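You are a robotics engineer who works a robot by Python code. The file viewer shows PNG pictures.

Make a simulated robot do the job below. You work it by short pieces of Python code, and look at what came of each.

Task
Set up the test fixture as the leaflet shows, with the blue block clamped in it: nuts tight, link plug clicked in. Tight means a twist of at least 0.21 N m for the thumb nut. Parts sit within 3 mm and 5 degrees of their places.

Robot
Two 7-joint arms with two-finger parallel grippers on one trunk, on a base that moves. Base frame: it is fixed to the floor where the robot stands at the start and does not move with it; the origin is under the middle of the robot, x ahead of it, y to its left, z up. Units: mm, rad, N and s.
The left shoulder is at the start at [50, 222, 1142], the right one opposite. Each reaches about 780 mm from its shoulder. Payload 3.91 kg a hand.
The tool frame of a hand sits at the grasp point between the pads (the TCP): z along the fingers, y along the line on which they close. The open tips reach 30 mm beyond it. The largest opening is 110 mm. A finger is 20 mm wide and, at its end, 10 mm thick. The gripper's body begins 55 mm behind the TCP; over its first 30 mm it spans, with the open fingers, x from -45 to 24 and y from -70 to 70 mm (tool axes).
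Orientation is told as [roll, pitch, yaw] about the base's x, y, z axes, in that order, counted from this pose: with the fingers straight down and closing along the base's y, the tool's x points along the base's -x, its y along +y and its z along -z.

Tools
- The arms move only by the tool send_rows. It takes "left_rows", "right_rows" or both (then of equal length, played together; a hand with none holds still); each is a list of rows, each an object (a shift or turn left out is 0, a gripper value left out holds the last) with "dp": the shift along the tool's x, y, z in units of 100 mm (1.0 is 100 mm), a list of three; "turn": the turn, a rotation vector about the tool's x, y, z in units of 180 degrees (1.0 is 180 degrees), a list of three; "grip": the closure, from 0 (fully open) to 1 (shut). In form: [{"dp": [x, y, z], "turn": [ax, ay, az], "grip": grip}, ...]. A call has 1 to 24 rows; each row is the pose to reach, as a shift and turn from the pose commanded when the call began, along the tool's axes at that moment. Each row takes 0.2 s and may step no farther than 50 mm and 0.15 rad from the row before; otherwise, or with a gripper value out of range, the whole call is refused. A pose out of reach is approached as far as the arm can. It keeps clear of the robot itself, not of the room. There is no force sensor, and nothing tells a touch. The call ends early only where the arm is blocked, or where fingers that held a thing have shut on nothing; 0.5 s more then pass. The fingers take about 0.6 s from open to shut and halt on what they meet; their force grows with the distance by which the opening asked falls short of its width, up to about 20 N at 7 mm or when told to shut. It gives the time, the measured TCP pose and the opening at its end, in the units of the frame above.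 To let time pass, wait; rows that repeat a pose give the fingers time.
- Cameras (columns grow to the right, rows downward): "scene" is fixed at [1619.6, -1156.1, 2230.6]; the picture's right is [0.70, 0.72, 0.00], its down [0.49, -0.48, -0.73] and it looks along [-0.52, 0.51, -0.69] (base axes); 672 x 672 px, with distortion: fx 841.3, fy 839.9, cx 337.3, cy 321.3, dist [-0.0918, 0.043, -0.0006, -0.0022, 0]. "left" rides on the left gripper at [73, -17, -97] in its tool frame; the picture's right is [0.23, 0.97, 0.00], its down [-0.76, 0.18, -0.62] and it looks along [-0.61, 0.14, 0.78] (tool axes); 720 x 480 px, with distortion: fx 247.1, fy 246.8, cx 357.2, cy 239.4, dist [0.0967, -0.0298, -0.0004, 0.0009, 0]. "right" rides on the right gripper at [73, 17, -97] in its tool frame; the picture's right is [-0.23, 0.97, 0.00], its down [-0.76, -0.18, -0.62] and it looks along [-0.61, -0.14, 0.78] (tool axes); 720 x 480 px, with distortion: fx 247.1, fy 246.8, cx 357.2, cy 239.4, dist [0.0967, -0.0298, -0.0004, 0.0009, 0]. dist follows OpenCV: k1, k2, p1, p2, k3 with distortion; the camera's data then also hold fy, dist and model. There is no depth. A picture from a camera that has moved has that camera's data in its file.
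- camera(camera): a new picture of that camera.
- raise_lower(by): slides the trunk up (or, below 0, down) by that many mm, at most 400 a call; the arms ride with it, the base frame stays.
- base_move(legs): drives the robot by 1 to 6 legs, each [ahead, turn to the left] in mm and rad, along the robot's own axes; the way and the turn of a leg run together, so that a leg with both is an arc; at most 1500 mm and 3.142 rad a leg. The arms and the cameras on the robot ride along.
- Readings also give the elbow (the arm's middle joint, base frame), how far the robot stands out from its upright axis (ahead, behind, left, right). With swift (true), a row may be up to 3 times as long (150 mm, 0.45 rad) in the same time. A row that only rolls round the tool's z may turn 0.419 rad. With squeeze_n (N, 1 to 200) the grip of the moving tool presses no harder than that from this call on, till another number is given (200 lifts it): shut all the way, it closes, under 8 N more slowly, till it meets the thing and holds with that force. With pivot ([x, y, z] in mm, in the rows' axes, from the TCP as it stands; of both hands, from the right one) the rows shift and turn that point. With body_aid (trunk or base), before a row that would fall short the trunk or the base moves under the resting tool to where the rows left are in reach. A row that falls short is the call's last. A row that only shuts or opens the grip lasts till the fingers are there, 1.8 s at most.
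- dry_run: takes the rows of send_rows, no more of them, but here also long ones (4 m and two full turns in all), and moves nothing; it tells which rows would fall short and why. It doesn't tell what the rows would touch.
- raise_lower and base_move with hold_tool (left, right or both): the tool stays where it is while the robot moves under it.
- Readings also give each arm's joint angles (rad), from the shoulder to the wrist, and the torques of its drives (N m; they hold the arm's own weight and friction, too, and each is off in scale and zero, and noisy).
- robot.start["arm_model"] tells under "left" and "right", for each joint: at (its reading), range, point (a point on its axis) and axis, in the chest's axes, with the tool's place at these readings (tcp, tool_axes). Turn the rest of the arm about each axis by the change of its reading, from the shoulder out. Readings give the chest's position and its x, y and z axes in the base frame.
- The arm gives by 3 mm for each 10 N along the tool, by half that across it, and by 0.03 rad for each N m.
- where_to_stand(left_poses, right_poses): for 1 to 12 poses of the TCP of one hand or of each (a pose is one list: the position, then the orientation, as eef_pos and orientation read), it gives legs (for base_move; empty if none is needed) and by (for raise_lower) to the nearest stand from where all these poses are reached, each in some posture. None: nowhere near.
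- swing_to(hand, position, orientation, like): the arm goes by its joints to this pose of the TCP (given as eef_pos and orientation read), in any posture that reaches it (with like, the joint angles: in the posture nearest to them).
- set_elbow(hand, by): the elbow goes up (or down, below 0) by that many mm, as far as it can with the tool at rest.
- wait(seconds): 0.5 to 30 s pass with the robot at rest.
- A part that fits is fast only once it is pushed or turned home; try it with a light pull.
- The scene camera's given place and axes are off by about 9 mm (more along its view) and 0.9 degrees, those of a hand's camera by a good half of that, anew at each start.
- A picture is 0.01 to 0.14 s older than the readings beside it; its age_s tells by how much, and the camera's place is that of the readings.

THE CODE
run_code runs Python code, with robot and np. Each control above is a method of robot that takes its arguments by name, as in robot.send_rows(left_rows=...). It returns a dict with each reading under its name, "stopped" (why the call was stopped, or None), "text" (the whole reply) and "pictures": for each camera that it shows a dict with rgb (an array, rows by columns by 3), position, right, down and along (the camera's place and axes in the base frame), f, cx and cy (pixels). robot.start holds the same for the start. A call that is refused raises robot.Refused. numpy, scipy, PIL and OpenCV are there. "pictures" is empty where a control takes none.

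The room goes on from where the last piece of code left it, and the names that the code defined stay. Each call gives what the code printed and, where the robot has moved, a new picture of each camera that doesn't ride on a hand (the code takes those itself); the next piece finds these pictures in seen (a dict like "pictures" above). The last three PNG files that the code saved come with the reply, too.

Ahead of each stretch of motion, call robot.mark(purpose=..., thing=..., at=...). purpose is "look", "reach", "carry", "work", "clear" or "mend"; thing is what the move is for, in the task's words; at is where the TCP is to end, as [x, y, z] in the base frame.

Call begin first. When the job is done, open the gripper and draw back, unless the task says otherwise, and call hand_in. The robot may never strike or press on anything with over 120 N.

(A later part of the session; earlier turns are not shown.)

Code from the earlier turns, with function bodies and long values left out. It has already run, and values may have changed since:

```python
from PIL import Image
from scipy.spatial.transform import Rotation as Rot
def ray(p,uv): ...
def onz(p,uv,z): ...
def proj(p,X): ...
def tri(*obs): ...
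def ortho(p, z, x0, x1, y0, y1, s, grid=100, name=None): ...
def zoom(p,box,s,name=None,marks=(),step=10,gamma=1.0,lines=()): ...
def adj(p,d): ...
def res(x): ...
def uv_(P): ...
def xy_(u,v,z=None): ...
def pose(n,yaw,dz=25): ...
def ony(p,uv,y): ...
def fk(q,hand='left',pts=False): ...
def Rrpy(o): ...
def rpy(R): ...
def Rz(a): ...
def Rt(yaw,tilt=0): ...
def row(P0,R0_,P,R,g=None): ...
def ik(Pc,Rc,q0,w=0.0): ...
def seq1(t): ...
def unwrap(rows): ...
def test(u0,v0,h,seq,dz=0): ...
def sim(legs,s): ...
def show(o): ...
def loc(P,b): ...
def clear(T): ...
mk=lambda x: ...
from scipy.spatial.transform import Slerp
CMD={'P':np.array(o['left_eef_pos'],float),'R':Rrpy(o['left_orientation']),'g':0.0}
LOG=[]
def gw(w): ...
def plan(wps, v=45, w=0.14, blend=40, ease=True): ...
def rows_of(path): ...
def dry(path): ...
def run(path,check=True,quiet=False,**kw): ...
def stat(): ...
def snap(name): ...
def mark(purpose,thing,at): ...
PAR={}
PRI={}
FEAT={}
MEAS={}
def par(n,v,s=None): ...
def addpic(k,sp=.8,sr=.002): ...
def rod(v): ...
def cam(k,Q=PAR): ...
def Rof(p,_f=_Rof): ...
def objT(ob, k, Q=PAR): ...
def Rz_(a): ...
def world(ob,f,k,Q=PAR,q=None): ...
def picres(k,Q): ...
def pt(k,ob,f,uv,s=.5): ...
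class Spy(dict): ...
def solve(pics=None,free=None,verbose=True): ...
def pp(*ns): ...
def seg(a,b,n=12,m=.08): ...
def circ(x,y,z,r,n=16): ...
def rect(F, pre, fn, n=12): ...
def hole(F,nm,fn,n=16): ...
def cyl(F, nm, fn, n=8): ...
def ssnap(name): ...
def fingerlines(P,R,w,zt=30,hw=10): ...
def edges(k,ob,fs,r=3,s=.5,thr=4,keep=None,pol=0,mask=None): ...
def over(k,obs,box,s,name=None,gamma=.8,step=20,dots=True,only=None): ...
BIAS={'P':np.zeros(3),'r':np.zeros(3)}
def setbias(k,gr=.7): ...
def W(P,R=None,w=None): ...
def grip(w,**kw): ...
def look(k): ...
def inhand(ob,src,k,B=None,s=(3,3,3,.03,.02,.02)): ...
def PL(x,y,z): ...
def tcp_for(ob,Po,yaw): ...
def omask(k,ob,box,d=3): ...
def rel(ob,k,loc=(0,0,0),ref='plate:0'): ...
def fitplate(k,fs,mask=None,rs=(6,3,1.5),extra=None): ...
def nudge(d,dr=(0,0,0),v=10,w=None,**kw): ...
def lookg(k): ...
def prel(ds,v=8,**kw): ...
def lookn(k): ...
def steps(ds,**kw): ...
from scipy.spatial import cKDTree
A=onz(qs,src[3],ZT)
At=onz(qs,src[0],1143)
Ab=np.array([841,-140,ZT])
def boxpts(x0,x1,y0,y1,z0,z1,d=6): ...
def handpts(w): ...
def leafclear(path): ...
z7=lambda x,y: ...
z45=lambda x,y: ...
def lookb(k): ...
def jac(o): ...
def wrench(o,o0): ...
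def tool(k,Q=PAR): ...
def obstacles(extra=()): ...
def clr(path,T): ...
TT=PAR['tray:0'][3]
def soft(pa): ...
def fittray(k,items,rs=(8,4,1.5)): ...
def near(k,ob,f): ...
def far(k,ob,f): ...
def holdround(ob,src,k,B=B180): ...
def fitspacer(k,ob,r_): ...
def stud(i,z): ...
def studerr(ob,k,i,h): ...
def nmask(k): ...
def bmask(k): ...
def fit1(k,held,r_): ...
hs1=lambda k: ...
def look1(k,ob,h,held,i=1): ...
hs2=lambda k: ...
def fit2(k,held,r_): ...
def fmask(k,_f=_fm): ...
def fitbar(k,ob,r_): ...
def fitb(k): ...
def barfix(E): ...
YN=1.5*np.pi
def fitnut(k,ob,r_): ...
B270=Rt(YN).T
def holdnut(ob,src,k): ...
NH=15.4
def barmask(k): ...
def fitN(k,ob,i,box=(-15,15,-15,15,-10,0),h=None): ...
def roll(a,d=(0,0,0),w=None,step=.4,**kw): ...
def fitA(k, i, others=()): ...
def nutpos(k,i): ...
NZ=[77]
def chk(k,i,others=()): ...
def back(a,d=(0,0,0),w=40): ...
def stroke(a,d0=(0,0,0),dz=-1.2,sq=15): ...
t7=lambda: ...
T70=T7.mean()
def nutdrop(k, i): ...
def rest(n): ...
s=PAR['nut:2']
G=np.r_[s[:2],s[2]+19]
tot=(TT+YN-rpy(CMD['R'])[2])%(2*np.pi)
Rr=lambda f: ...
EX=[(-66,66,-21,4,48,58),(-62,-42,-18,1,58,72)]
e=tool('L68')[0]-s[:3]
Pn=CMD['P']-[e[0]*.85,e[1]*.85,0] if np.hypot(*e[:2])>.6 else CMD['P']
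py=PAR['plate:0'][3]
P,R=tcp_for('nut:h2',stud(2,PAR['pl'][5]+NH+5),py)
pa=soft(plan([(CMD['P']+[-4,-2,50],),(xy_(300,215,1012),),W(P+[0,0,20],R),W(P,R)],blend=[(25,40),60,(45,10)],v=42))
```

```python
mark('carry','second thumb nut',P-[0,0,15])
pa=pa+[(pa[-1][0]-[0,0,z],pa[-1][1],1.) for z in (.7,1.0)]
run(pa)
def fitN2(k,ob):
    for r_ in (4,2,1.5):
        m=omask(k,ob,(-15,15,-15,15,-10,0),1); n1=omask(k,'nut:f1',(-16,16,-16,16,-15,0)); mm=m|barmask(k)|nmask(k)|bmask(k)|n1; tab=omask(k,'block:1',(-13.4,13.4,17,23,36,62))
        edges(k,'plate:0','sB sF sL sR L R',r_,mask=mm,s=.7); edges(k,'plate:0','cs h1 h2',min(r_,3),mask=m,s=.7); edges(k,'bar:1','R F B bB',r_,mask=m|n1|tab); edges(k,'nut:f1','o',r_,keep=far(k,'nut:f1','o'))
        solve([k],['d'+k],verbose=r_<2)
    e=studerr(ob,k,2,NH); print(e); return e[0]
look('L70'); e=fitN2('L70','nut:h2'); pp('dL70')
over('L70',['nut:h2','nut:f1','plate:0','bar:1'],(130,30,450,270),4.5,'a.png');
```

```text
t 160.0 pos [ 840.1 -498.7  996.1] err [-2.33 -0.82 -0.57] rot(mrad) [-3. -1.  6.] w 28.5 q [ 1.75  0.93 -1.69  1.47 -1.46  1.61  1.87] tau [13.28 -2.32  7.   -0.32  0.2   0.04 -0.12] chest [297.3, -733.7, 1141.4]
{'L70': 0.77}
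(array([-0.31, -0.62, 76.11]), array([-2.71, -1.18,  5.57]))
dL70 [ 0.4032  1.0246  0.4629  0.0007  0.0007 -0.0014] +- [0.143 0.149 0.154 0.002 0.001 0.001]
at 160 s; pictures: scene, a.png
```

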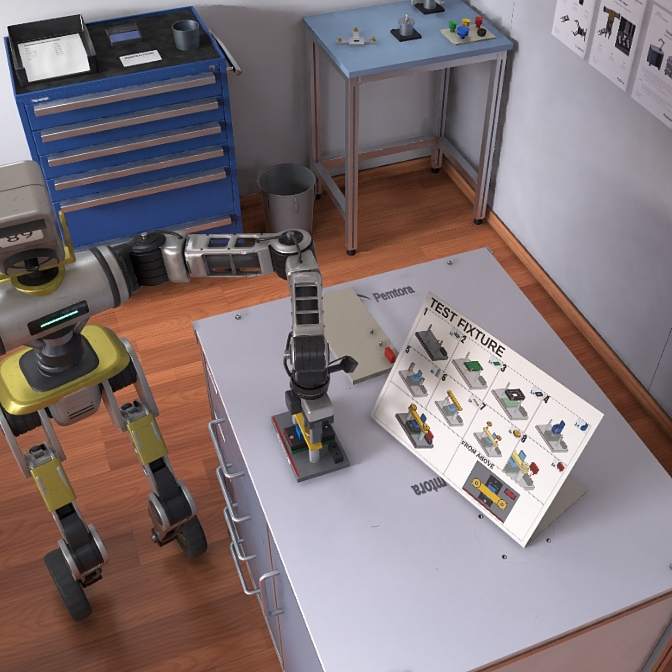

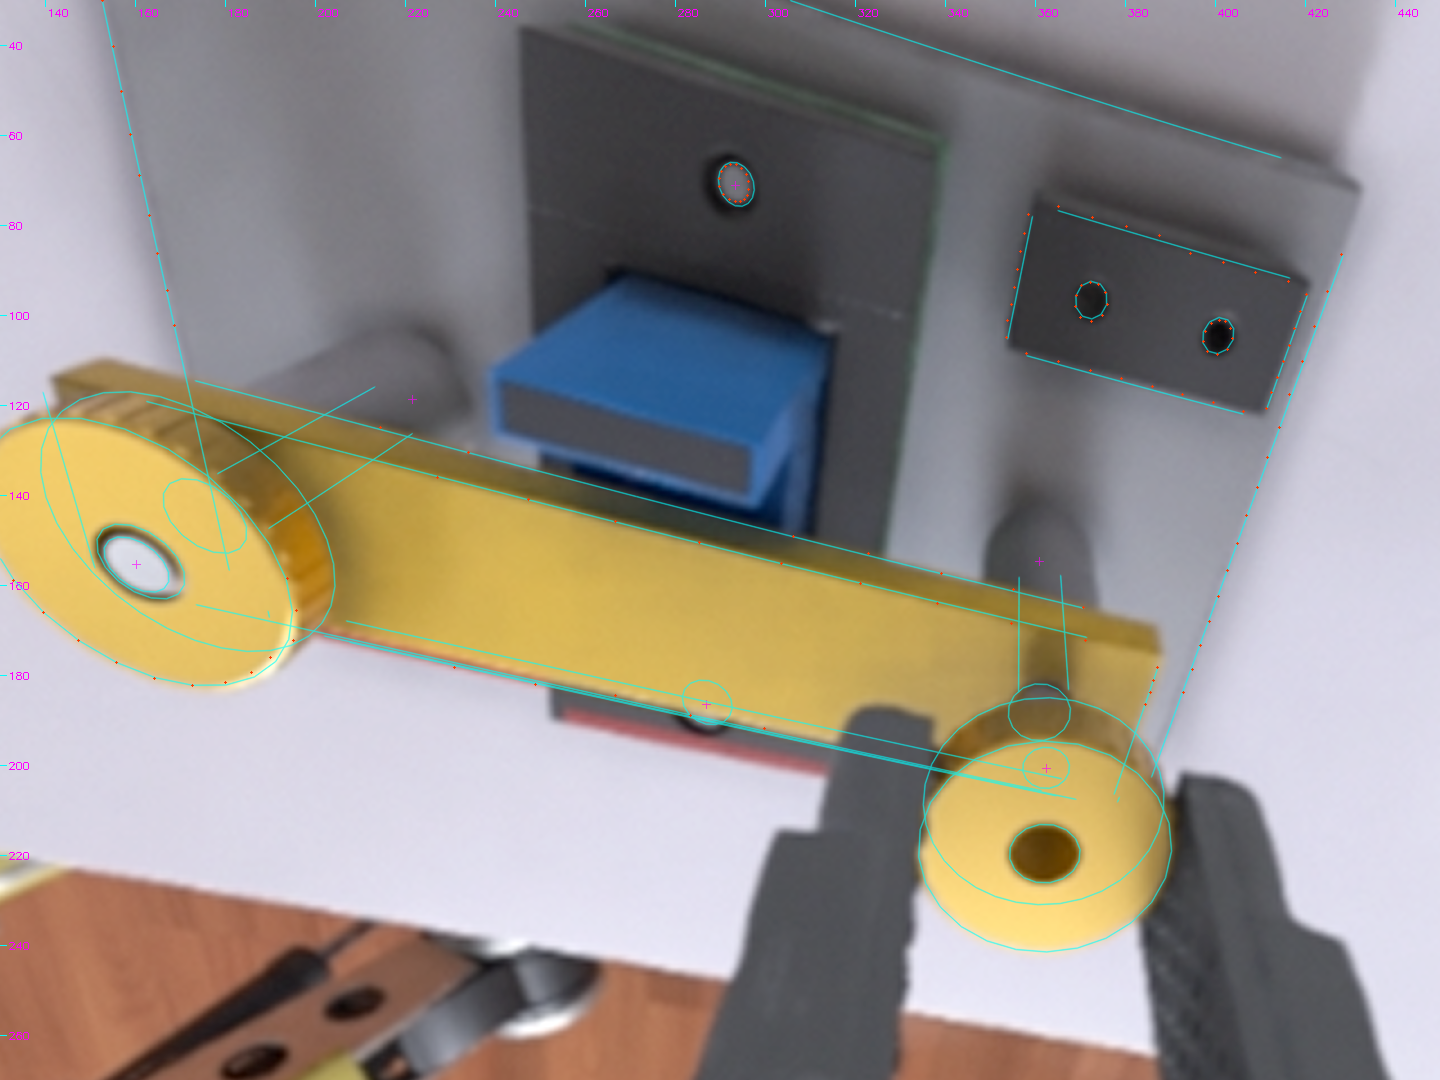

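```python
FREE1=LOG[-1][1]
steps([[.15,.45,z] for z in (-2,-4,-6,-8.5)])
look('L71'); e=fitN2('L71','nut:h2'); w_=wrench(LOG[-1][1],FREE1); print(w_)
assert e[2]<69.3 and w_[2]<5
dz=60.9-e[2]
steps([[-(e[0]+.25)*.7,-(e[1]+.2)*.7,dz*f] for f in (.45,.8,1)])
look('L72'); e=fitN2('L72','nut:h2'); w_=wrench(LOG[-1][1],FREE1); print(w_)
```

```text
t 161.2 pos [ 841.9 -498.4  989.7] err [-0.84 -0.88  1.53] rot(mrad) [-5. -0.  4.] w 28.5 q [ 1.74  0.93 -1.69  1.47 -1.47  1.59  1.87] tau [12.59 -0.2   6.34 -0.64  0.03  0.24 -0.07] chest [297.3, -734.0, 1141.4]
{'L71': 0.9}
(array([ 0.1 ,  0.41, 68.51]), array([-2.79,  0.18,  4.2 ]))
[ 4.03 -4.33  1.63  0.57  0.72 -0.05]
t 162.1 pos [ 841.8 -498.7  982.1] err [-0.54 -0.88  1.54] rot(mrad) [-3. -1.  6.] w 28.5 q [ 1.72  0.93 -1.7   1.47 -1.48  1.57  1.87] tau [11.63 -1.9   5.89 -0.34  0.16  0.3  -0.06] chest [297.1, -733.9, 1141.5]
{'L72': 0.91}
(array([ 0.34, -0.24, 61.46]), array([-0.75,  0.94,  4.44]))
[ 0.59 -0.7   3.05 -0.06 -0.06 -0.06]
at 162 s; pictures: scene
```

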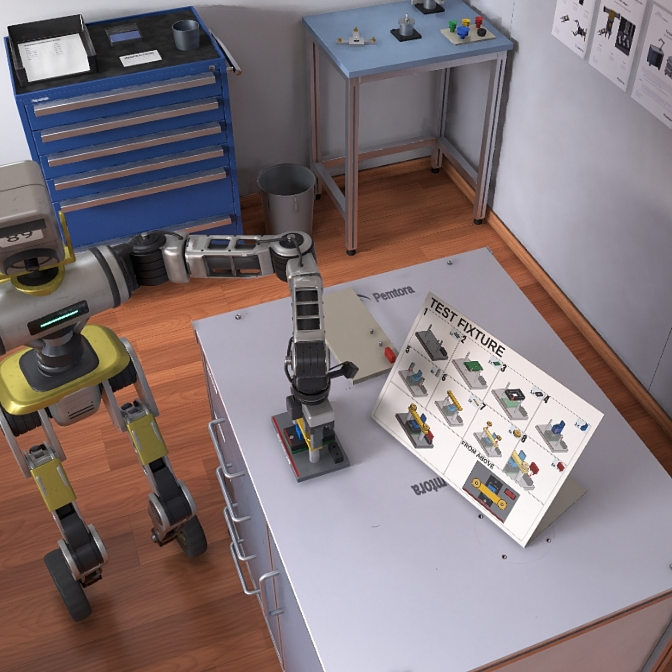

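```python
mark('work','second thumb nut',CMD['P']-[0,0,4])
roll(-4.7,(0,0,-1.1))
NZ[0]=76; chk('L73',2,['nut:f1']); print(nutdrop('L73',2))
back(5.65,(0,0,.3)); chk('L74',2,['nut:f1']); print(nutdrop('L74',2))
Image.fromarray(np.hstack([zoom(cam(k),(300,150,420,270),6,gamma=.6) for k in ('L73','L74')])).save('a.png')
```

```text
t 165.2 pos [ 842.8 -497.3  981.4] err [0.46 0.52 1.94] rot(mrad) [ 0. -8. -1.] w 28.5 q [ 1.68  0.93 -1.63  1.47 -1.51  1.59 -2.83] tau [11.39 -1.12  5.98  0.73  0.59  0.75 -0.17] chest [297.5, -733.9, 1141.9]
tcp [ 0.14  0.23 95.96] nut top (array([ 0.48,  0.35, 75.51]), 76.33)
76.27313423366027
t 168.9 pos [ 842.  -496.8  980.4] err [-0.34  1.02  0.64] rot(mrad) [-0. -2. -0.] w 40.7 q [ 1.74  0.93 -1.72  1.47 -1.47  1.57  2.82] tau [13.31 -1.62  6.92 -0.11  0.23  0.09 -0.08] chest [296.9, -732.3, 1138.3]
tcp [-0.78 -0.06 94.52] nut top (array([ 0.28, -0.14, 75.71]), 76.16)
76.1146612307452
at 169 s; pictures: scene, a.png
```

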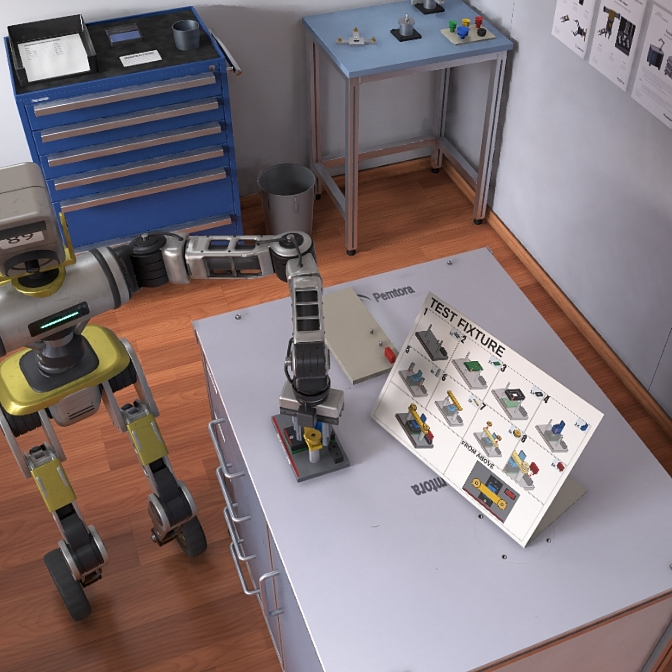

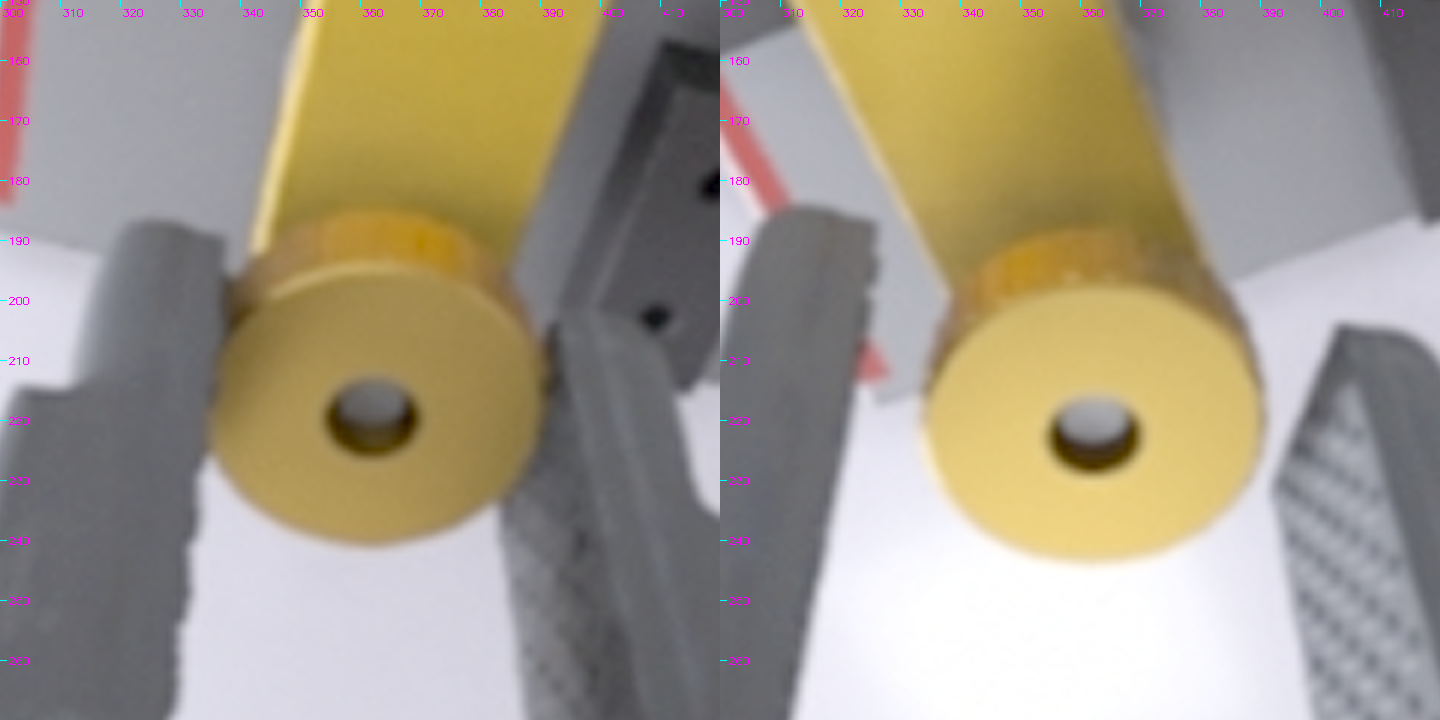

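```python
for j in range(3):
    stroke(5.65,(.7,0,-.3) if j==0 else (0,0,0),-1.15,sq=200)
    k='L%d'%(75+j); z0=NZ[0]; NZ[0]-=1.1; chk(k,2,['nut:f1']); print('drop',z0-NZ[0],'torque',t7()-T70)
    assert z0-NZ[0]>.5 and abs(t7()-T70)<.2
    tz_=tool(k)[0][2]-PAR['plate:0'][2]
    back(5.65,(0,0,float(np.clip(93.2-tz_,-.5,1.5))))
chk('L78',2,['nut:f1'])
Image.fromarray(np.hstack([zoom(cam(k),(325,170,400,255),5,gamma=.6) for k in ('L75','L76','L77','L78')])).save('a.png')
```

```text
t 173.5 pos [ 841.4 -496.6  978.4] err [-1.59  1.49  0.09] rot(mrad) [ 1. -4.  2.] w 28.8 q [ 1.65  0.94 -1.59  1.48 -1.53  1.61 -2.83] tau [16.08 -0.96  8.43 -0.41  0.11  0.33 -0.03] chest [297.8, -733.1, 1143.0]
tcp [-0.76  0.24 93.32] nut top (array([ 0.44,  0.37, 74.32]), 75.08)
drop 1.0799999999999983 torque 0.06000000000000001
t 177.7 pos [ 841.5 -497.   979. ] err [-1.49  1.09  0.82] rot(mrad) [ 2. -3.  5.] w 40.0 q [ 1.71  0.93 -1.69  1.48 -1.49  1.56  2.83] tau [12.82 -1.19  6.56 -0.27  0.19 -0.01 -0.15] chest [297.6, -733.4, 1145.5]
t 181.6 pos [ 842.5 -497.7  976.8] err [-0.49  0.39 -0.23] rot(mrad) [1. 4. 2.] w 29.0 q [ 1.65  0.93 -1.61  1.46 -1.52  1.61 -2.83] tau [13.52 -1.93  7.83 -0.43 -0.02 -0.51 -0.12] chest [297.8, -732.9, 1142.8]
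tcp [ 0.11  0.27 91.3 ] nut top (array([ 0.44,  0.3 , 72.99]), 73.73)
drop 1.3499999999999943 torque -0.029999999999999985
t 185.3 pos [ 842.8 -497.8  978.3] err [-0.19  0.29 -0.23] rot(mrad) [ 4. -3.  6.] w 40.1 q [ 1.74  0.93 -1.73  1.47 -1.47  1.55  2.82] tau [12.93 -1.37  7.22 -0.26  0.17  0.02 -0.07] chest [297.1, -733.9, 1141.9]
t 189.2 pos [ 841.5 -496.7  977.8] err [-1.49  1.39  0.42] rot(mrad) [ 3. -0.  4.] w 29.4 q [ 1.68  0.93 -1.64  1.47 -1.51  1.6  -2.83] tau [14.36 -0.83  8.37 -0.27  0.04 -0.01 -0.04] chest [298.0, -732.0, 1136.9]
tcp [-0.47  0.18 92.02] nut top (array([ 0.23, -0.03, 72.54]), 72.85)
drop 0.8800000000000097 torque 0.05000000000000001
t 193.1 pos [ 841.9 -497.   979.8] err [-1.09  1.09  1.24] rot(mrad) [-1.  1.  2.] w 40.3 q [ 1.77  0.92 -1.76  1.46 -1.45  1.56  2.81] tau [13.21 -1.74  6.91  0.06  0.14  0.07 -0.02] chest [296.5, -732.8, 1135.5]
tcp [ 0.1   0.69 94.28] nut top (array([ 0.14, -0.18, 72.72]), 73.01)
at 193 s; pictures: scene, a.png
```

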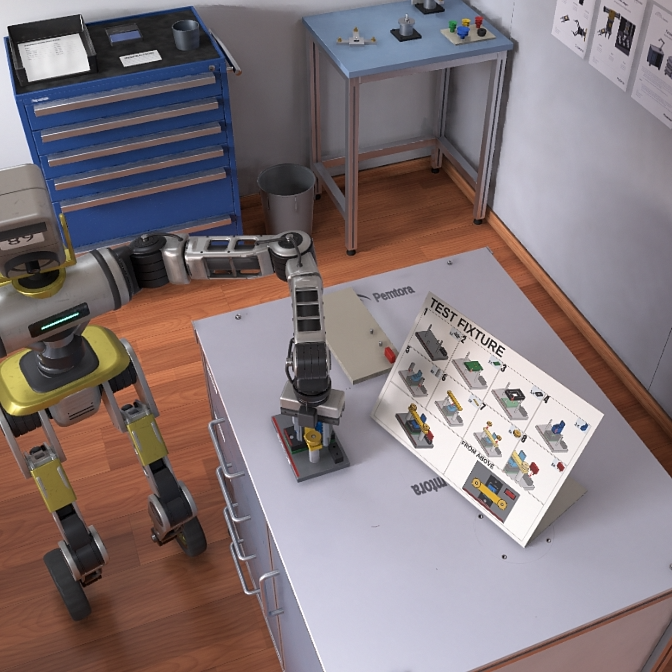

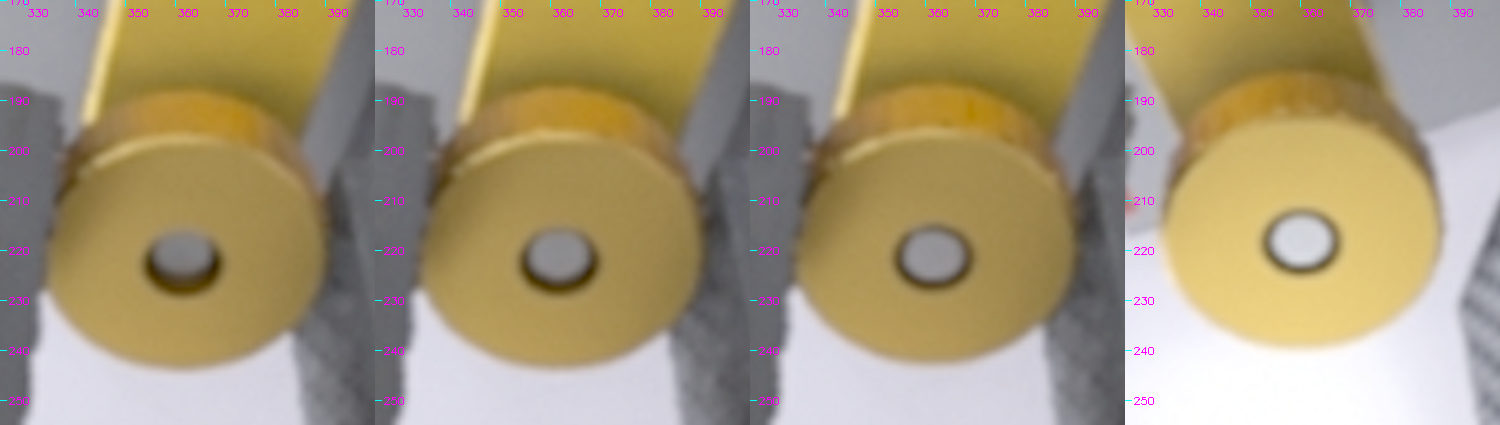

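```python
stroke(3.8,(0,-.5,-1.2),-.75,sq=200); done=3.8; hits=[]; print(done,t7()-T70)
if t7()-T70<-.17: hits.append(t7()-T70)
while done<5.55 and not (len(hits)>=2 and min(hits)<-.3) and len(hits)<3:
    roll(-.6,(0,0,-.06),step=.15); done+=.6; print(done,t7()-T70)
    if t7()-T70<-.17: hits.append(t7()-T70)
NZ[0]=72; chk('L79',2,['nut:f1']); print(nutdrop('L79',2))
zoom(cam('L79'),(290,140,430,280),6,'b.png');
```

```text
t 196.2 pos [ 841.1 -497.5  978.8] err [-1.7   1.05  2.19] rot(mrad) [5. 1. 4.] w 29.0 q [ 1.68  0.93 -1.64  1.47 -1.51  1.6  -0.98] tau [12.6  -3.21  6.48  0.99  0.56 -0.25 -0.34] chest [297.0, -732.0, 1141.3]
3.8 -0.25
t 197.3 pos [ 840.9 -498.4  977.1] err [-1.9   0.15  0.55] rot(mrad) [2. 0. 3.] w 29.1 q [ 1.66  0.93 -1.61  1.47 -1.52  1.61 -1.58] tau [12.4  -1.3   7.18  0.11  0.09  0.   -0.2 ] chest [297.2, -732.1, 1141.3]
4.3999999999999995 -0.11
t 198.4 pos [ 841.3 -498.1  977. ] err [-1.5   0.45  0.51] rot(mrad) [2. 2. 8.] w 29.1 q [ 1.66  0.93 -1.61  1.47 -1.52  1.61 -2.17] tau [12.9  -2.61  8.04  0.04  0.25 -0.34 -0.47] chest [297.1, -731.9, 1141.7]
4.999999999999999 -0.37999999999999995
tcp [-0.02 -1.32 92.95] nut top (array([ 0.52, -0.21, 72.11]), 72.31)
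72.37927114084377
at 198 s; pictures: scene, b.png
```

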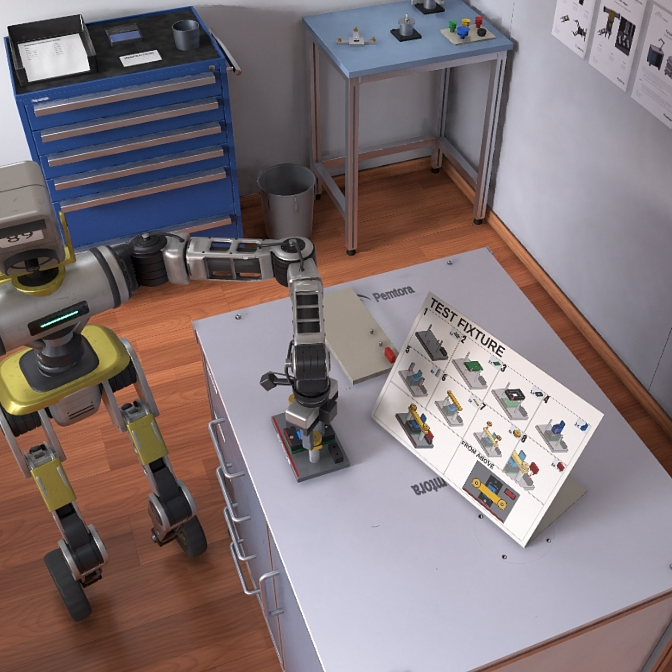

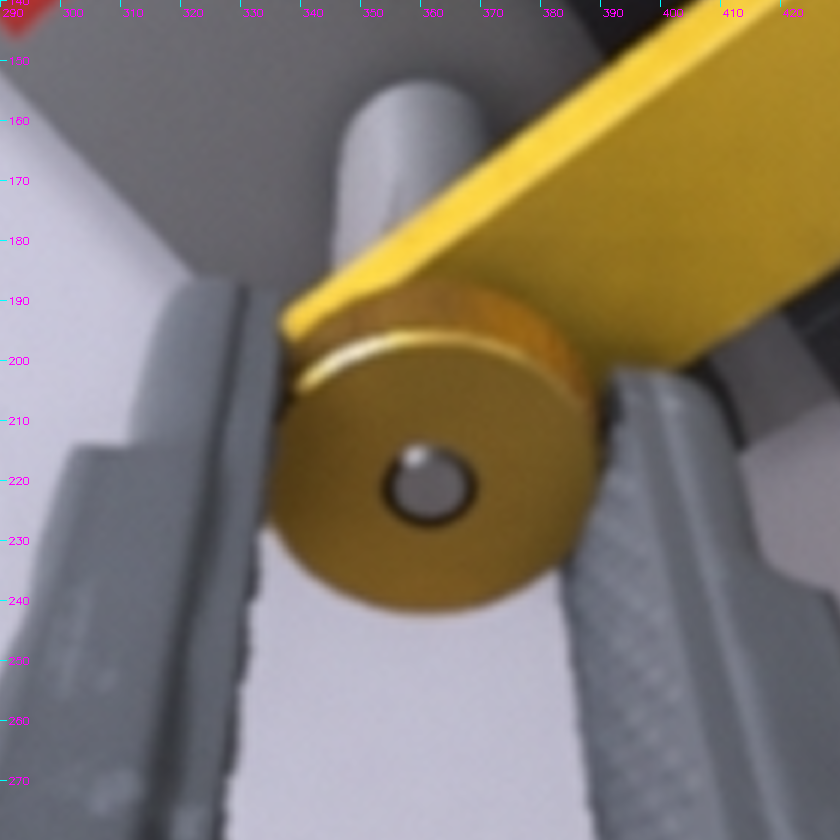

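```python
par('nut:f2',np.r_[stud(2,72),0])
for k in list(MEAS):
    if k[0]=='L' and int(k[1:])>=71: MEAS[k]={}
PRI['nut:f1']=(PAR['nut:f1'].copy(),np.array([.5,.5,.5,1e-4])); PRI['nut:f2']=(PAR['nut:f2'].copy(),np.array([.5,.5,.5,1e-4]))
par('pg',[34,12,24],4); F=FEAT['plug']={}
rect(F,'',lambda Q:(-Q['pg'][0]/2,Q['pg'][0]/2,-Q['pg'][1]/2,Q['pg'][1]/2,0),8); rect(F,'b',lambda Q:(-Q['pg'][0]/2,Q['pg'][0]/2,-Q['pg'][1]/2,Q['pg'][1]/2,-Q['pg'][2]),8)
for f in ('L','R','bL','bR'): F[f]=(lambda Q,fn=F[f]:fn(Q)[1:-1])
par('plug:0',[750,-187,908,TT])
for k,o_,d in (('L67',(200,20),dict(BL=(692,393),BR=(950,460),FR=(912,556),FL=(667,497),bBL=(686,354),bBR=(907,411))),('L41',(160,20),dict(BR=(35,243),FR=(155,275),FL=(203,578),BL=(100,553),bFR=(243,245),bFL=(271,512)))):
    for f,uv in d.items(): pt(k,'plug:0','.'+f,(o_[0]+uv[0]/4,o_[1]+uv[1]/4),1.2)
solve(['L67','L41'],['plug:0','pg'])
for r_ in (3,1.5):
    for k in ('L67','L68'): edges(k,'plug:0','R F bB',r_)
    edges('L48','plug:0','R F bB bL',r_)
    for k in ('L41','L42'): edges(k,'plug:0','B L bF',r_)
    for k in ('L35','L36'): edges(k,'plug:0','L F',r_)
    edges('L3','plug:0','B L bF',r_)
    solve(verbose=False)
pp('pg','plug:0','so','soh','plate:0','tray:0')
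Image.fromarray(np.hstack([over('L67',['plug:0'],(350,90,460,180),6),over('L41',['plug:0'],(150,70,260,160),6)])).save('a.png')
pl=PAR['plug:0']; print(uv_(pl[:3]))
```

```text
{'L67': 0.37, 'L41': 0.28}
pg [31.73 11.58 19.09] +- [0.164 0.11  0.248]
plug:0 [ 751.0532 -189.0054  905.0323   -0.3174] +- [0.229 0.212 0.298 0.003]
so [57.88 34.25 16.41 18.97 39.82 17.47] +- [0.085 0.188 0.194 0.059 0.1   0.056]
soh [2.25] +- [0.019]
plate:0 [ 796.4105 -468.5795  885.763    -0.3981] +- [0.196 0.228 0.3   0.001]
tray:0 [ 629.7706 -188.6576  884.404    -0.3236] +- [0.228 0.223 0.274 0.001]
[286.83 377.35 905.03]
at 198 s; pictures: a.png
```

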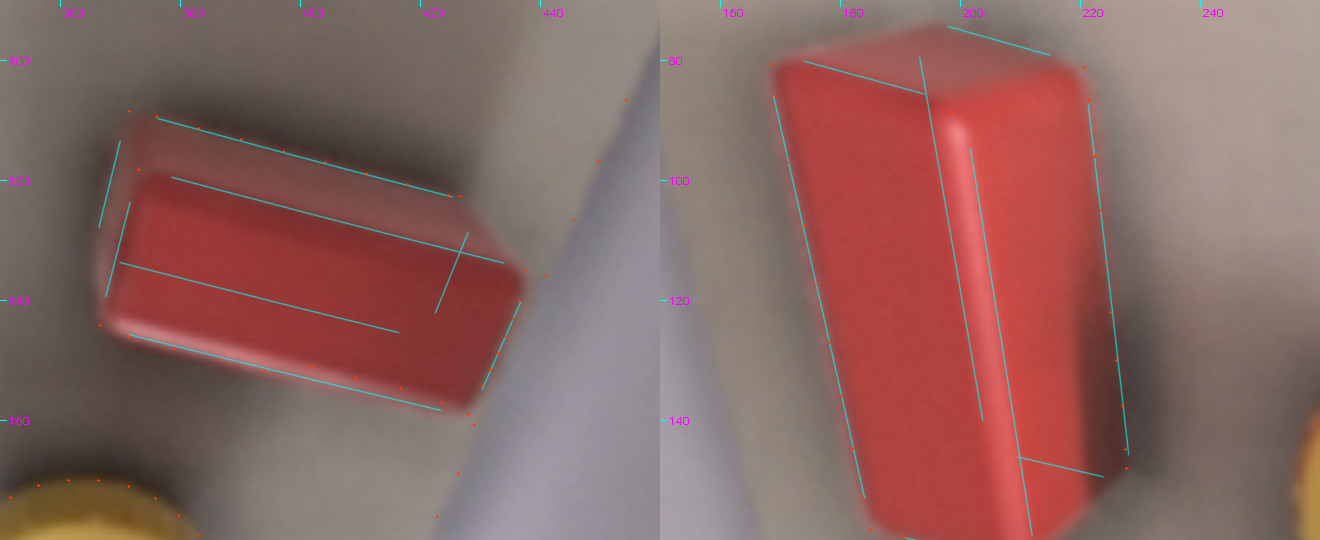

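```python
G=np.r_[pl[:2],921.5]; BIAS['P']=np.array([-2.2,1.,.8]); BIAS['r']=np.zeros(3)
tot=(pl[3]-.006+YN-rpy(CMD['R'])[2])%(2*np.pi); Rr=lambda f,R_=CMD['R'].copy():R_@Rz(-tot*f)
EX=[(-66,66,-21,4,48,58),(-66,-38,-22,6,58,72),(38,66,-22,6,58,72)]
g0=CMD['g']; CMD['g']=gw(44)
pa=soft(plan([(CMD['P']+[0,0,36],Rr(.07)),(xy_(275,195,1010),Rr(.62)),(xy_(268,330,965),Rr(.97)),W(G+[0,0,22],Rr(1))],blend=[(14,30),40,(30,20)],w=.145,v=30)); CMD['g']=g0
print(tot,len(pa),leafclear(pa),clr(pa,obstacles(EX)),dry(pa))
print(leafclear([(G+[0,0,z],Rr(1),gw(44)) for z in (0,10,20,30,40)]))
print(clr([(PL(57.9,34.25,16.4+37+z),Rt(PAR['plate:0'][3]+YN),gw(w)) for z in (0,20) for w in (32,44)],cKDTree(np.vstack([boxpts(*e_,2) for e_ in EX+[(-25,25,-47,46,0,24),(-13.5,13.5,-23,22,24,74)]])@objT('plate:0',None)[1].T+PAR['plate:0'][:3])))
# cross-check of the leaflet's near edge from hand pictures
for k in ('L1','L48','L67'):
    q=cam(k) if 'd'+k in PAR else (addpic(k) or cam(k))
    zoom(q,(0,0,720,480),1.5,k+'.png',step=50,lines=[proj(q,seg(a_,b_,20,0)) for a_,b_ in ((A,At),(A,Ab),(Ab,At))]+[proj(q,seg(A,A+(At-A)*.4,10,0))])
```

```text
4.12469218340663 33 [154, 163, 161, 159, 157, 156, 156, 152, 143, 134, 127, 123, 120, 118, 121, 121, 120, 121, 120, 100, 81, 68, 63, 55, 53, 57, 63, 53, 47, 32, 18, 12, 11] [2, 19, 26, 27, 27, 27, 27, 26, 26, 26, 29, 32, 39, 46, 55, 65, 72, 77, 82, 89, 95, 104, 113, 120, 123, 130, 142, 155, 169, 185, 197, 200, 200] every row is in reach
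[13, 13, 13, 13, 13]
[8, 4, 13, 7]
at 198 s; pictures: scene, L1.png, L48.png, L67.png
```

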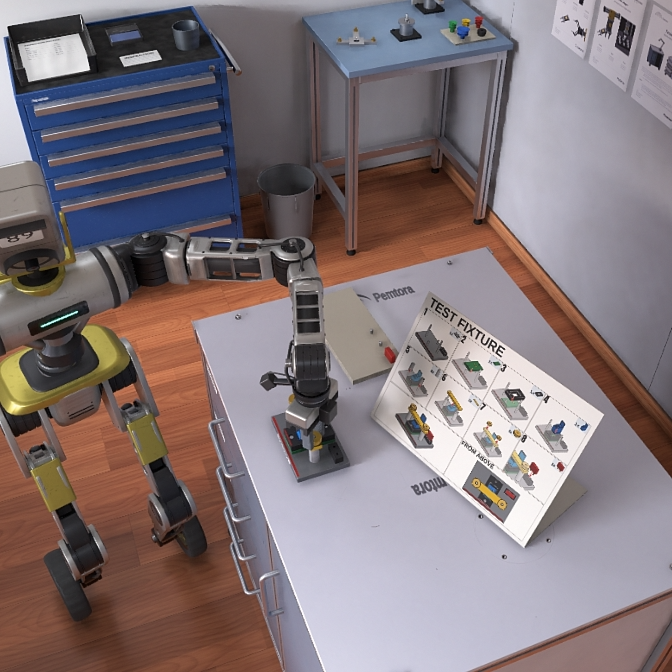

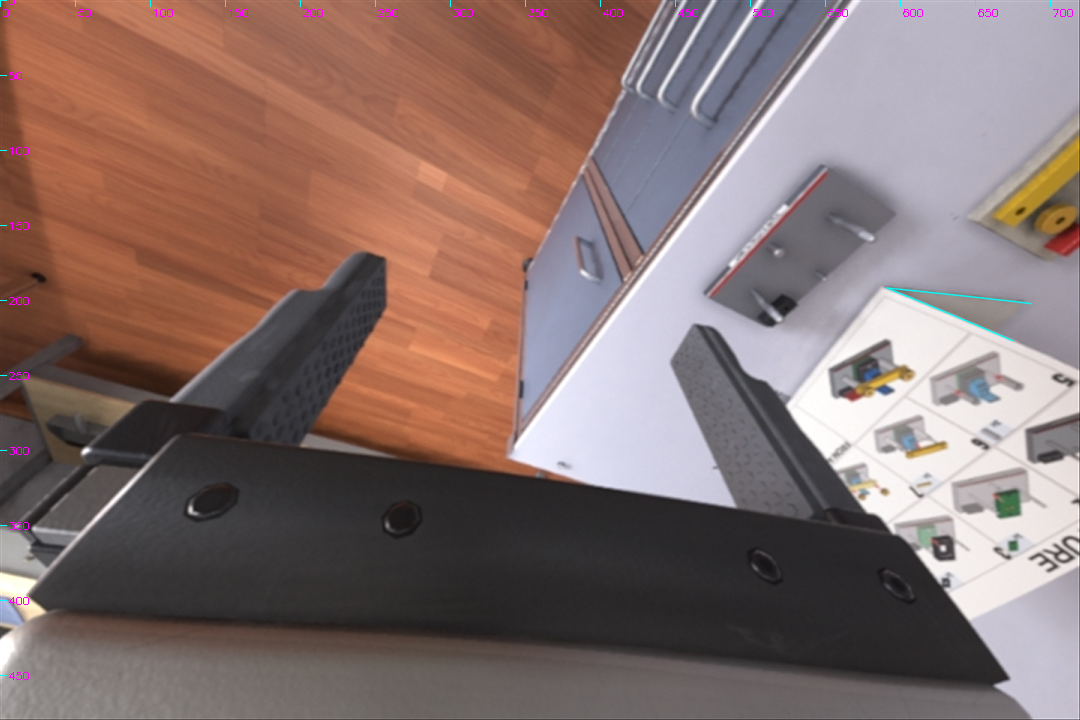

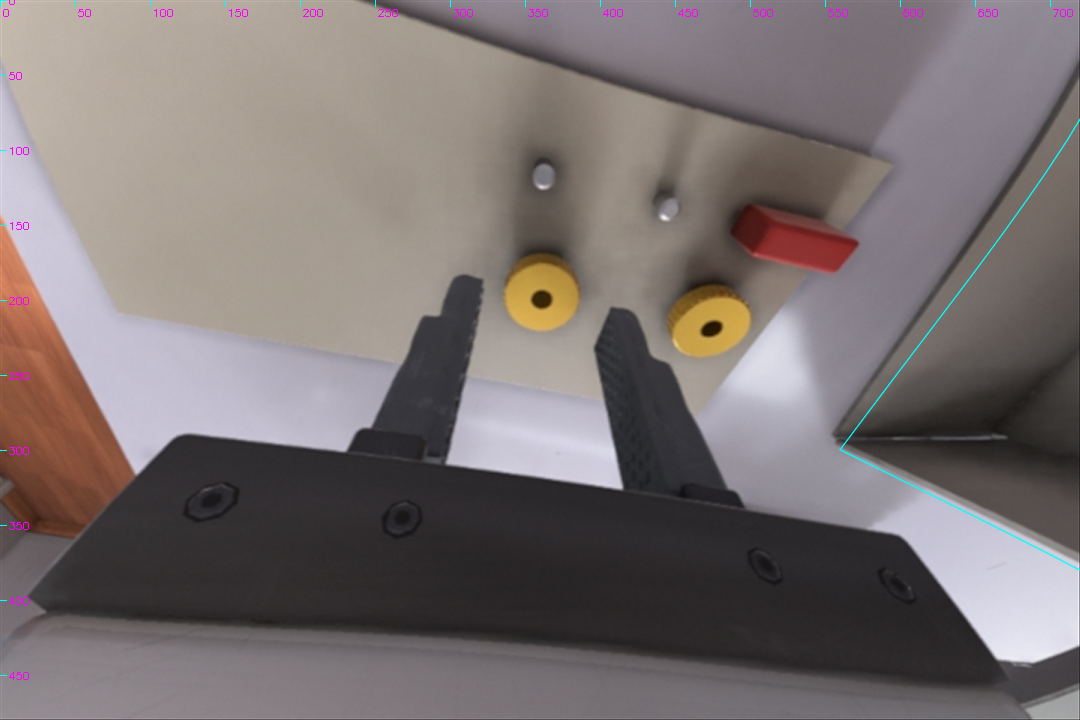

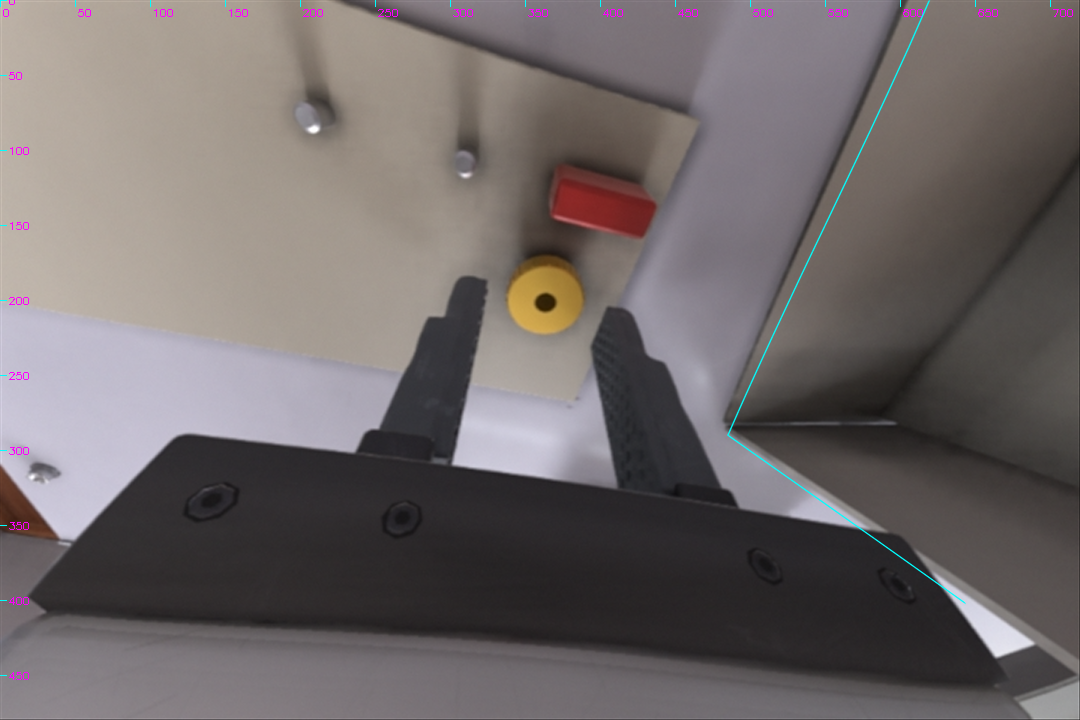

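```python
mark('clear','second thumb nut',CMD['P']+[0,0,36])
grip(44)
mark('reach','red link plug',G)
pa=plan([(CMD['P']+[0,0,36],Rr(.07)),(xy_(275,195,1010),Rr(.62)),(xy_(266,335,960),Rr(.98)),W(G+[0,0,22],Rr(1))],blend=[(14,30),40,(30,20)],w=.145,v=30)
sl=lambda a,b,t:(a[0]+(b[0]-a[0])*t,Slerp([0,1],Rot.from_matrix([a[1],b[1]]))(t).as_matrix(),b[2])
pa=pa[:-3]+[sl(pa[i-1],pa[i],t) for i in (-3,-2,-1) for t in (.55,1)]
print(leafclear(pa))
run(pa)
look('L80')
fittray('L80',[('tray:0','F R'),('plug:0','F bB')])
setbias('L80',0); pp('dL80'); print(1000*rpy(tool('L80')[1]), rel('fing:h','L80',ref='plug:0')[0])
over('L80',['plug:0','tray:0'],(220,60,520,320),4,'a.png');
```

```text
t 198.9 pos [ 842.  -497.5  976.6] err [-0.8   1.05  0.11] rot(mrad) [ 1. -0.  2.] w 43.7 q [ 1.66  0.93 -1.61  1.47 -1.52  1.61 -2.18] tau [13.37 -1.    6.64 -0.15  0.23  0.16 -0.1 ] chest [297.3, -732.1, 1141.7]
[154, 163, 161, 159, 157, 156, 156, 152, 142, 134, 127, 123, 120, 118, 121, 121, 120, 121, 118, 98, 80, 67, 62, 54, 54, 59, 64, 53, 48, 40, 34, 25, 18, 14, 11]
t 206.7 pos [ 752.4 -188.6  943.7] err [-0.85  1.41  1.  ] rot(mrad) [-0. -1. -2.] w 43.7 q [ 1.66  1.5  -1.68  1.25 -1.55  1.55  1.15] tau [ 7.01 -1.55  6.66  0.58  0.16 -0.01 -0.05] chest [297.4, -732.6, 1137.7]
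{'L80': 0.79}
bias [-1.12  0.67  0.73] [0. 0. 0.]
dL80 [-0.063  -0.5278  0.4704  0.0023 -0.0011  0.0005] +- [0.156 0.25  0.407 0.002 0.001 0.001]
[    1.07     0.51 -1894.64] [ 1.09  0.13 39.87]
at 207 s; pictures: scene, a.png
```

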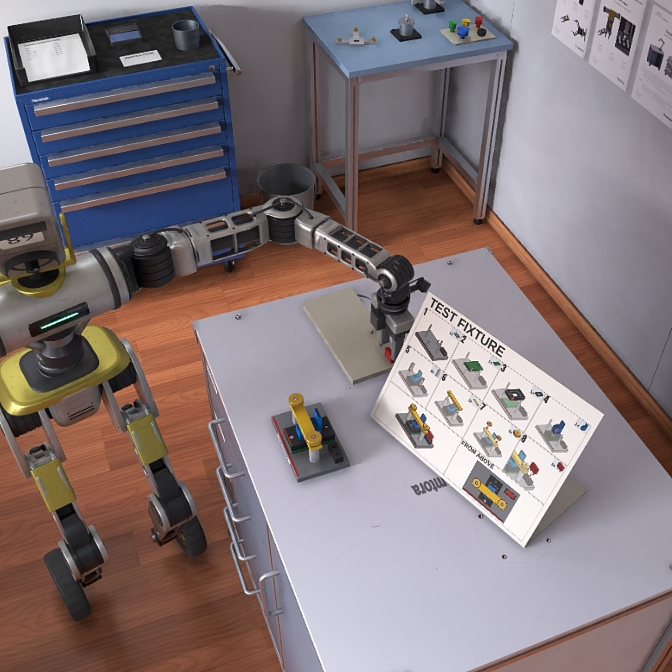

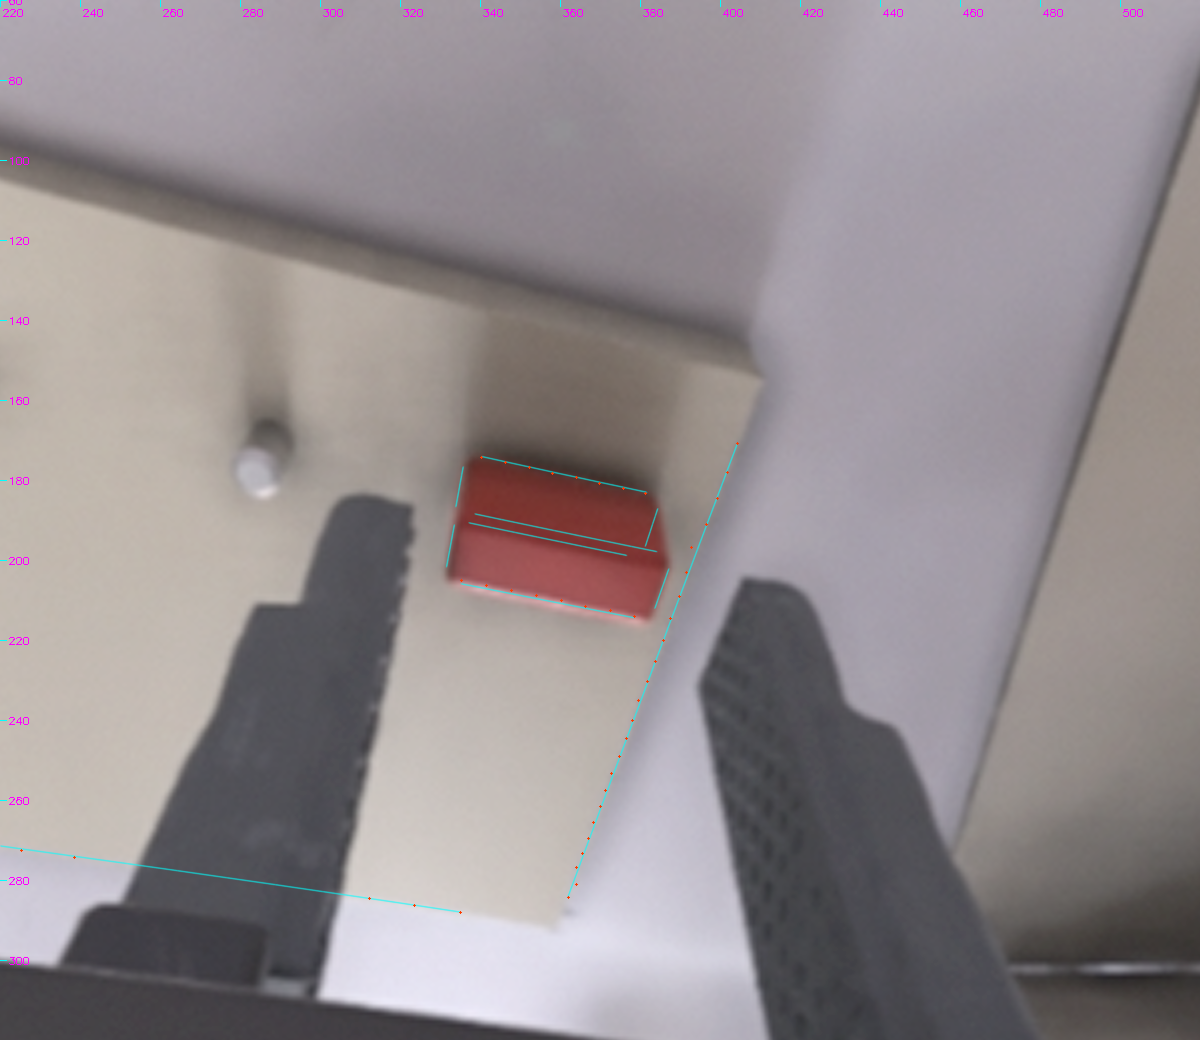

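```python
run(soft(plan([W(G,None,40)],v=10)))
look('L81'); fittray('L81',[('tray:0','F R'),('plug:0','F bB')]); e=Rz(pl[3]).T@(tool('L81')[0]-pl[:3]); print(e); assert np.abs(e[:2]).max()<2.5
Pn=CMD['P']-Rz(pl[3])@[e[0]*.85,0,0] if abs(e[0])>.6 else CMD['P']
run(([(Pn,CMD['R'],CMD['g'])] if abs(e[0])>.6 else [])+[(Pn,CMD['R'],1.)])
look('L82'); fittray('L82',[('tray:0','F R'),('plug:0','F bB')])
inhand('plug:h','plug:0','L82',B270,s=(.3,.5,.4,.01,.006,.003)); print(PAR['plug:h']); PAR['plug:h'][0]=.08; PRI['plug:h'][0][0]=.08
for r_ in (2,1.5): edges('L82','plug:h','F bB',r_); solve(['L82'],['plug:h'])
pp('plug:h')
over('L82',['plug:h'],(290,150,440,290),7,'a.png');
so=PAR['so']; BIAS['P']=np.array([-1.2,.7,0.5]); py=PAR['plate:0'][3]
P,R=tcp_for('plug:h',PL(so[0],so[1],so[2]+20.3+22),py)
pa=soft(plan([(CMD['P']+[0,0,32],),(xy_(268,325,975),),(xy_(300,215,1012),),W(PL(so[0]-5,so[1]+14,122),R),W(P,R)],blend=[(12,15),30,60,(40,25)],v=32)); T_=obstacles(EX)
print(len(pa),leafclear(pa),clr(pa,T_),[int(T_.query(p[0]-[0,0,50])[0]) for p in pa],dry(pa))
```

```text
t 207.8 pos [ 751.5 -188.7  921. ] err [-0.68  0.98  0.23] rot(mrad) [-1. -3. -2.] w 40.7 q [ 1.61  1.5  -1.71  1.25 -1.54  1.48  1.15] tau [ 7.24 -0.54  6.68  0.4   0.22  0.03 -0.1 ] chest [297.4, -732.6, 1137.7]
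{'L81': 0.49}
[-0.29  0.29 16.55]
t 208.4 pos [ 751.4 -188.7  920.9] err [-0.78  0.98  0.13] rot(mrad) [-1. -3. -2.] w 30.8 q [ 1.61  1.5  -1.71  1.25 -1.54  1.48  1.15] tau [ 6.92 -1.25  6.71  0.21  0.2   0.11 -0.09] chest [297.4, -732.6, 1137.7]
{'L82': 0.32}
[  0.29  -0.07 -16.23   0.     0.     0.  ]
{'L82': 0.35}
{'L82': 0.35}
plug:h [  0.0799  -0.1117 -16.3635  -0.0005  -0.002   -0.    ] +- [0.3   0.231 0.335 0.008 0.006 0.003]
16 [12, 23, 41, 51, 66, 87, 90, 82, 76, 80, 85, 96, 103, 99, 97, 96] [198, 195, 178, 159, 141, 117, 89, 66, 57, 40, 34, 30, 29, 21, 18, 18] [230, 220, 204, 184, 159, 129, 99, 73, 60, 44, 34, 33, 38, 19, 10, 8] every row is in reach
at 208 s; pictures: scene, a.png
```

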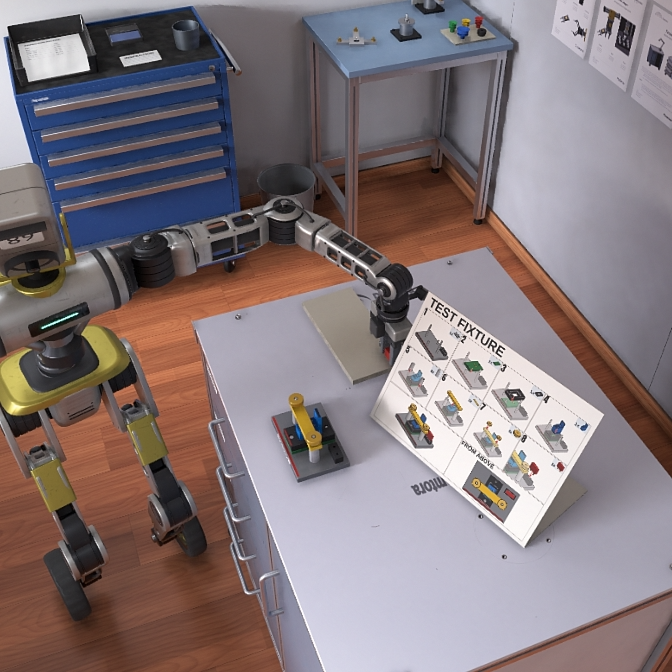

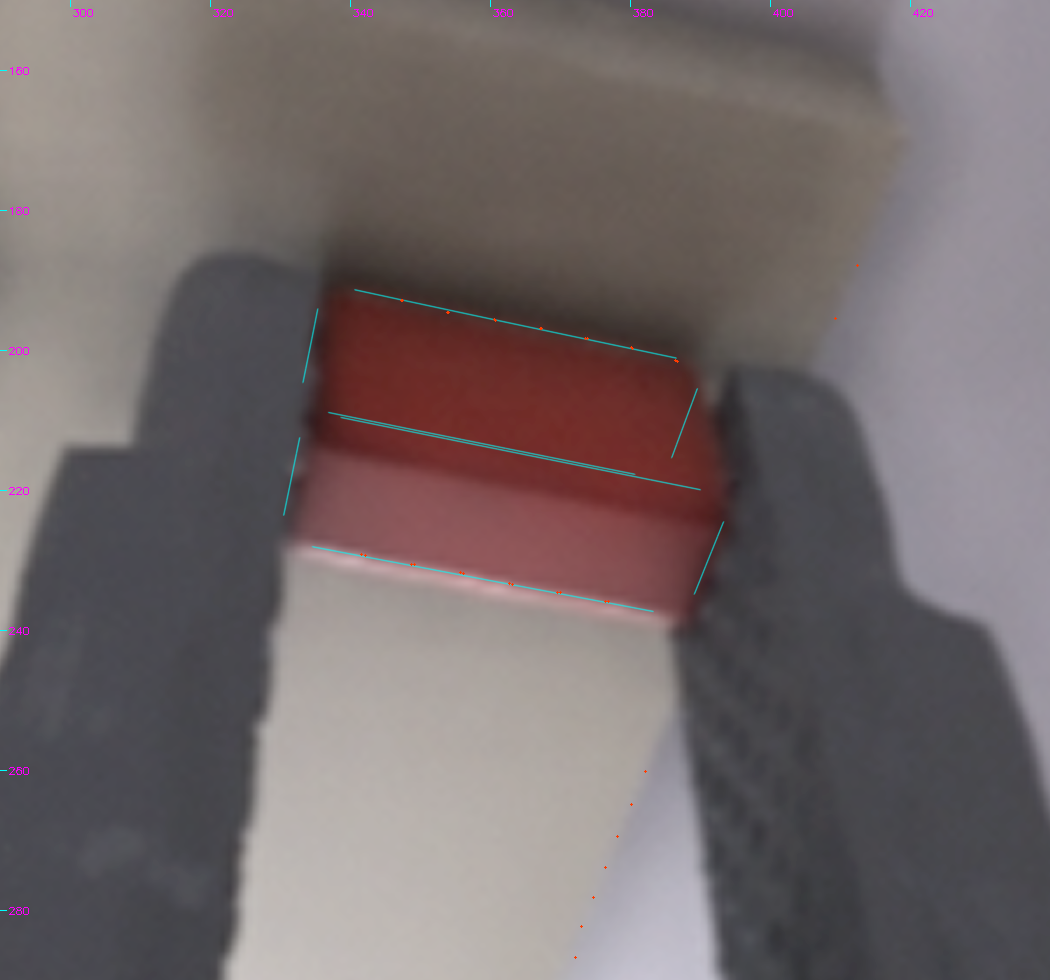

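```python
mark('carry','red link plug',P-[0,0,22]); run(pa)
look('L83')
over('L83',['plug:h','plate:0'],(200,120,520,400),4,'a.png')
print(rel('plug:h','L83',(0,0,-30)))
zoom(cam('L83'),(0,0,720,480),2,'b.png')
```

```text
t 211.9 pos [ 864.9 -459.   958.5] err [ 0.7   1.04 -1.84] rot(mrad) [ 1.  4. -2.] w 30.8 q [ 1.66  0.94 -1.67  1.32 -1.51  1.56  1.71] tau [13.19 -1.31  6.8  -0.08  0.23  0.07 -0.06] chest [297.5, -733.0, 1137.7]
(array([59.04, 35.63, 26.46]), array([-0.29,  2.25, -1.06]))
at 212 s; pictures: scene, a.png, b.png
```

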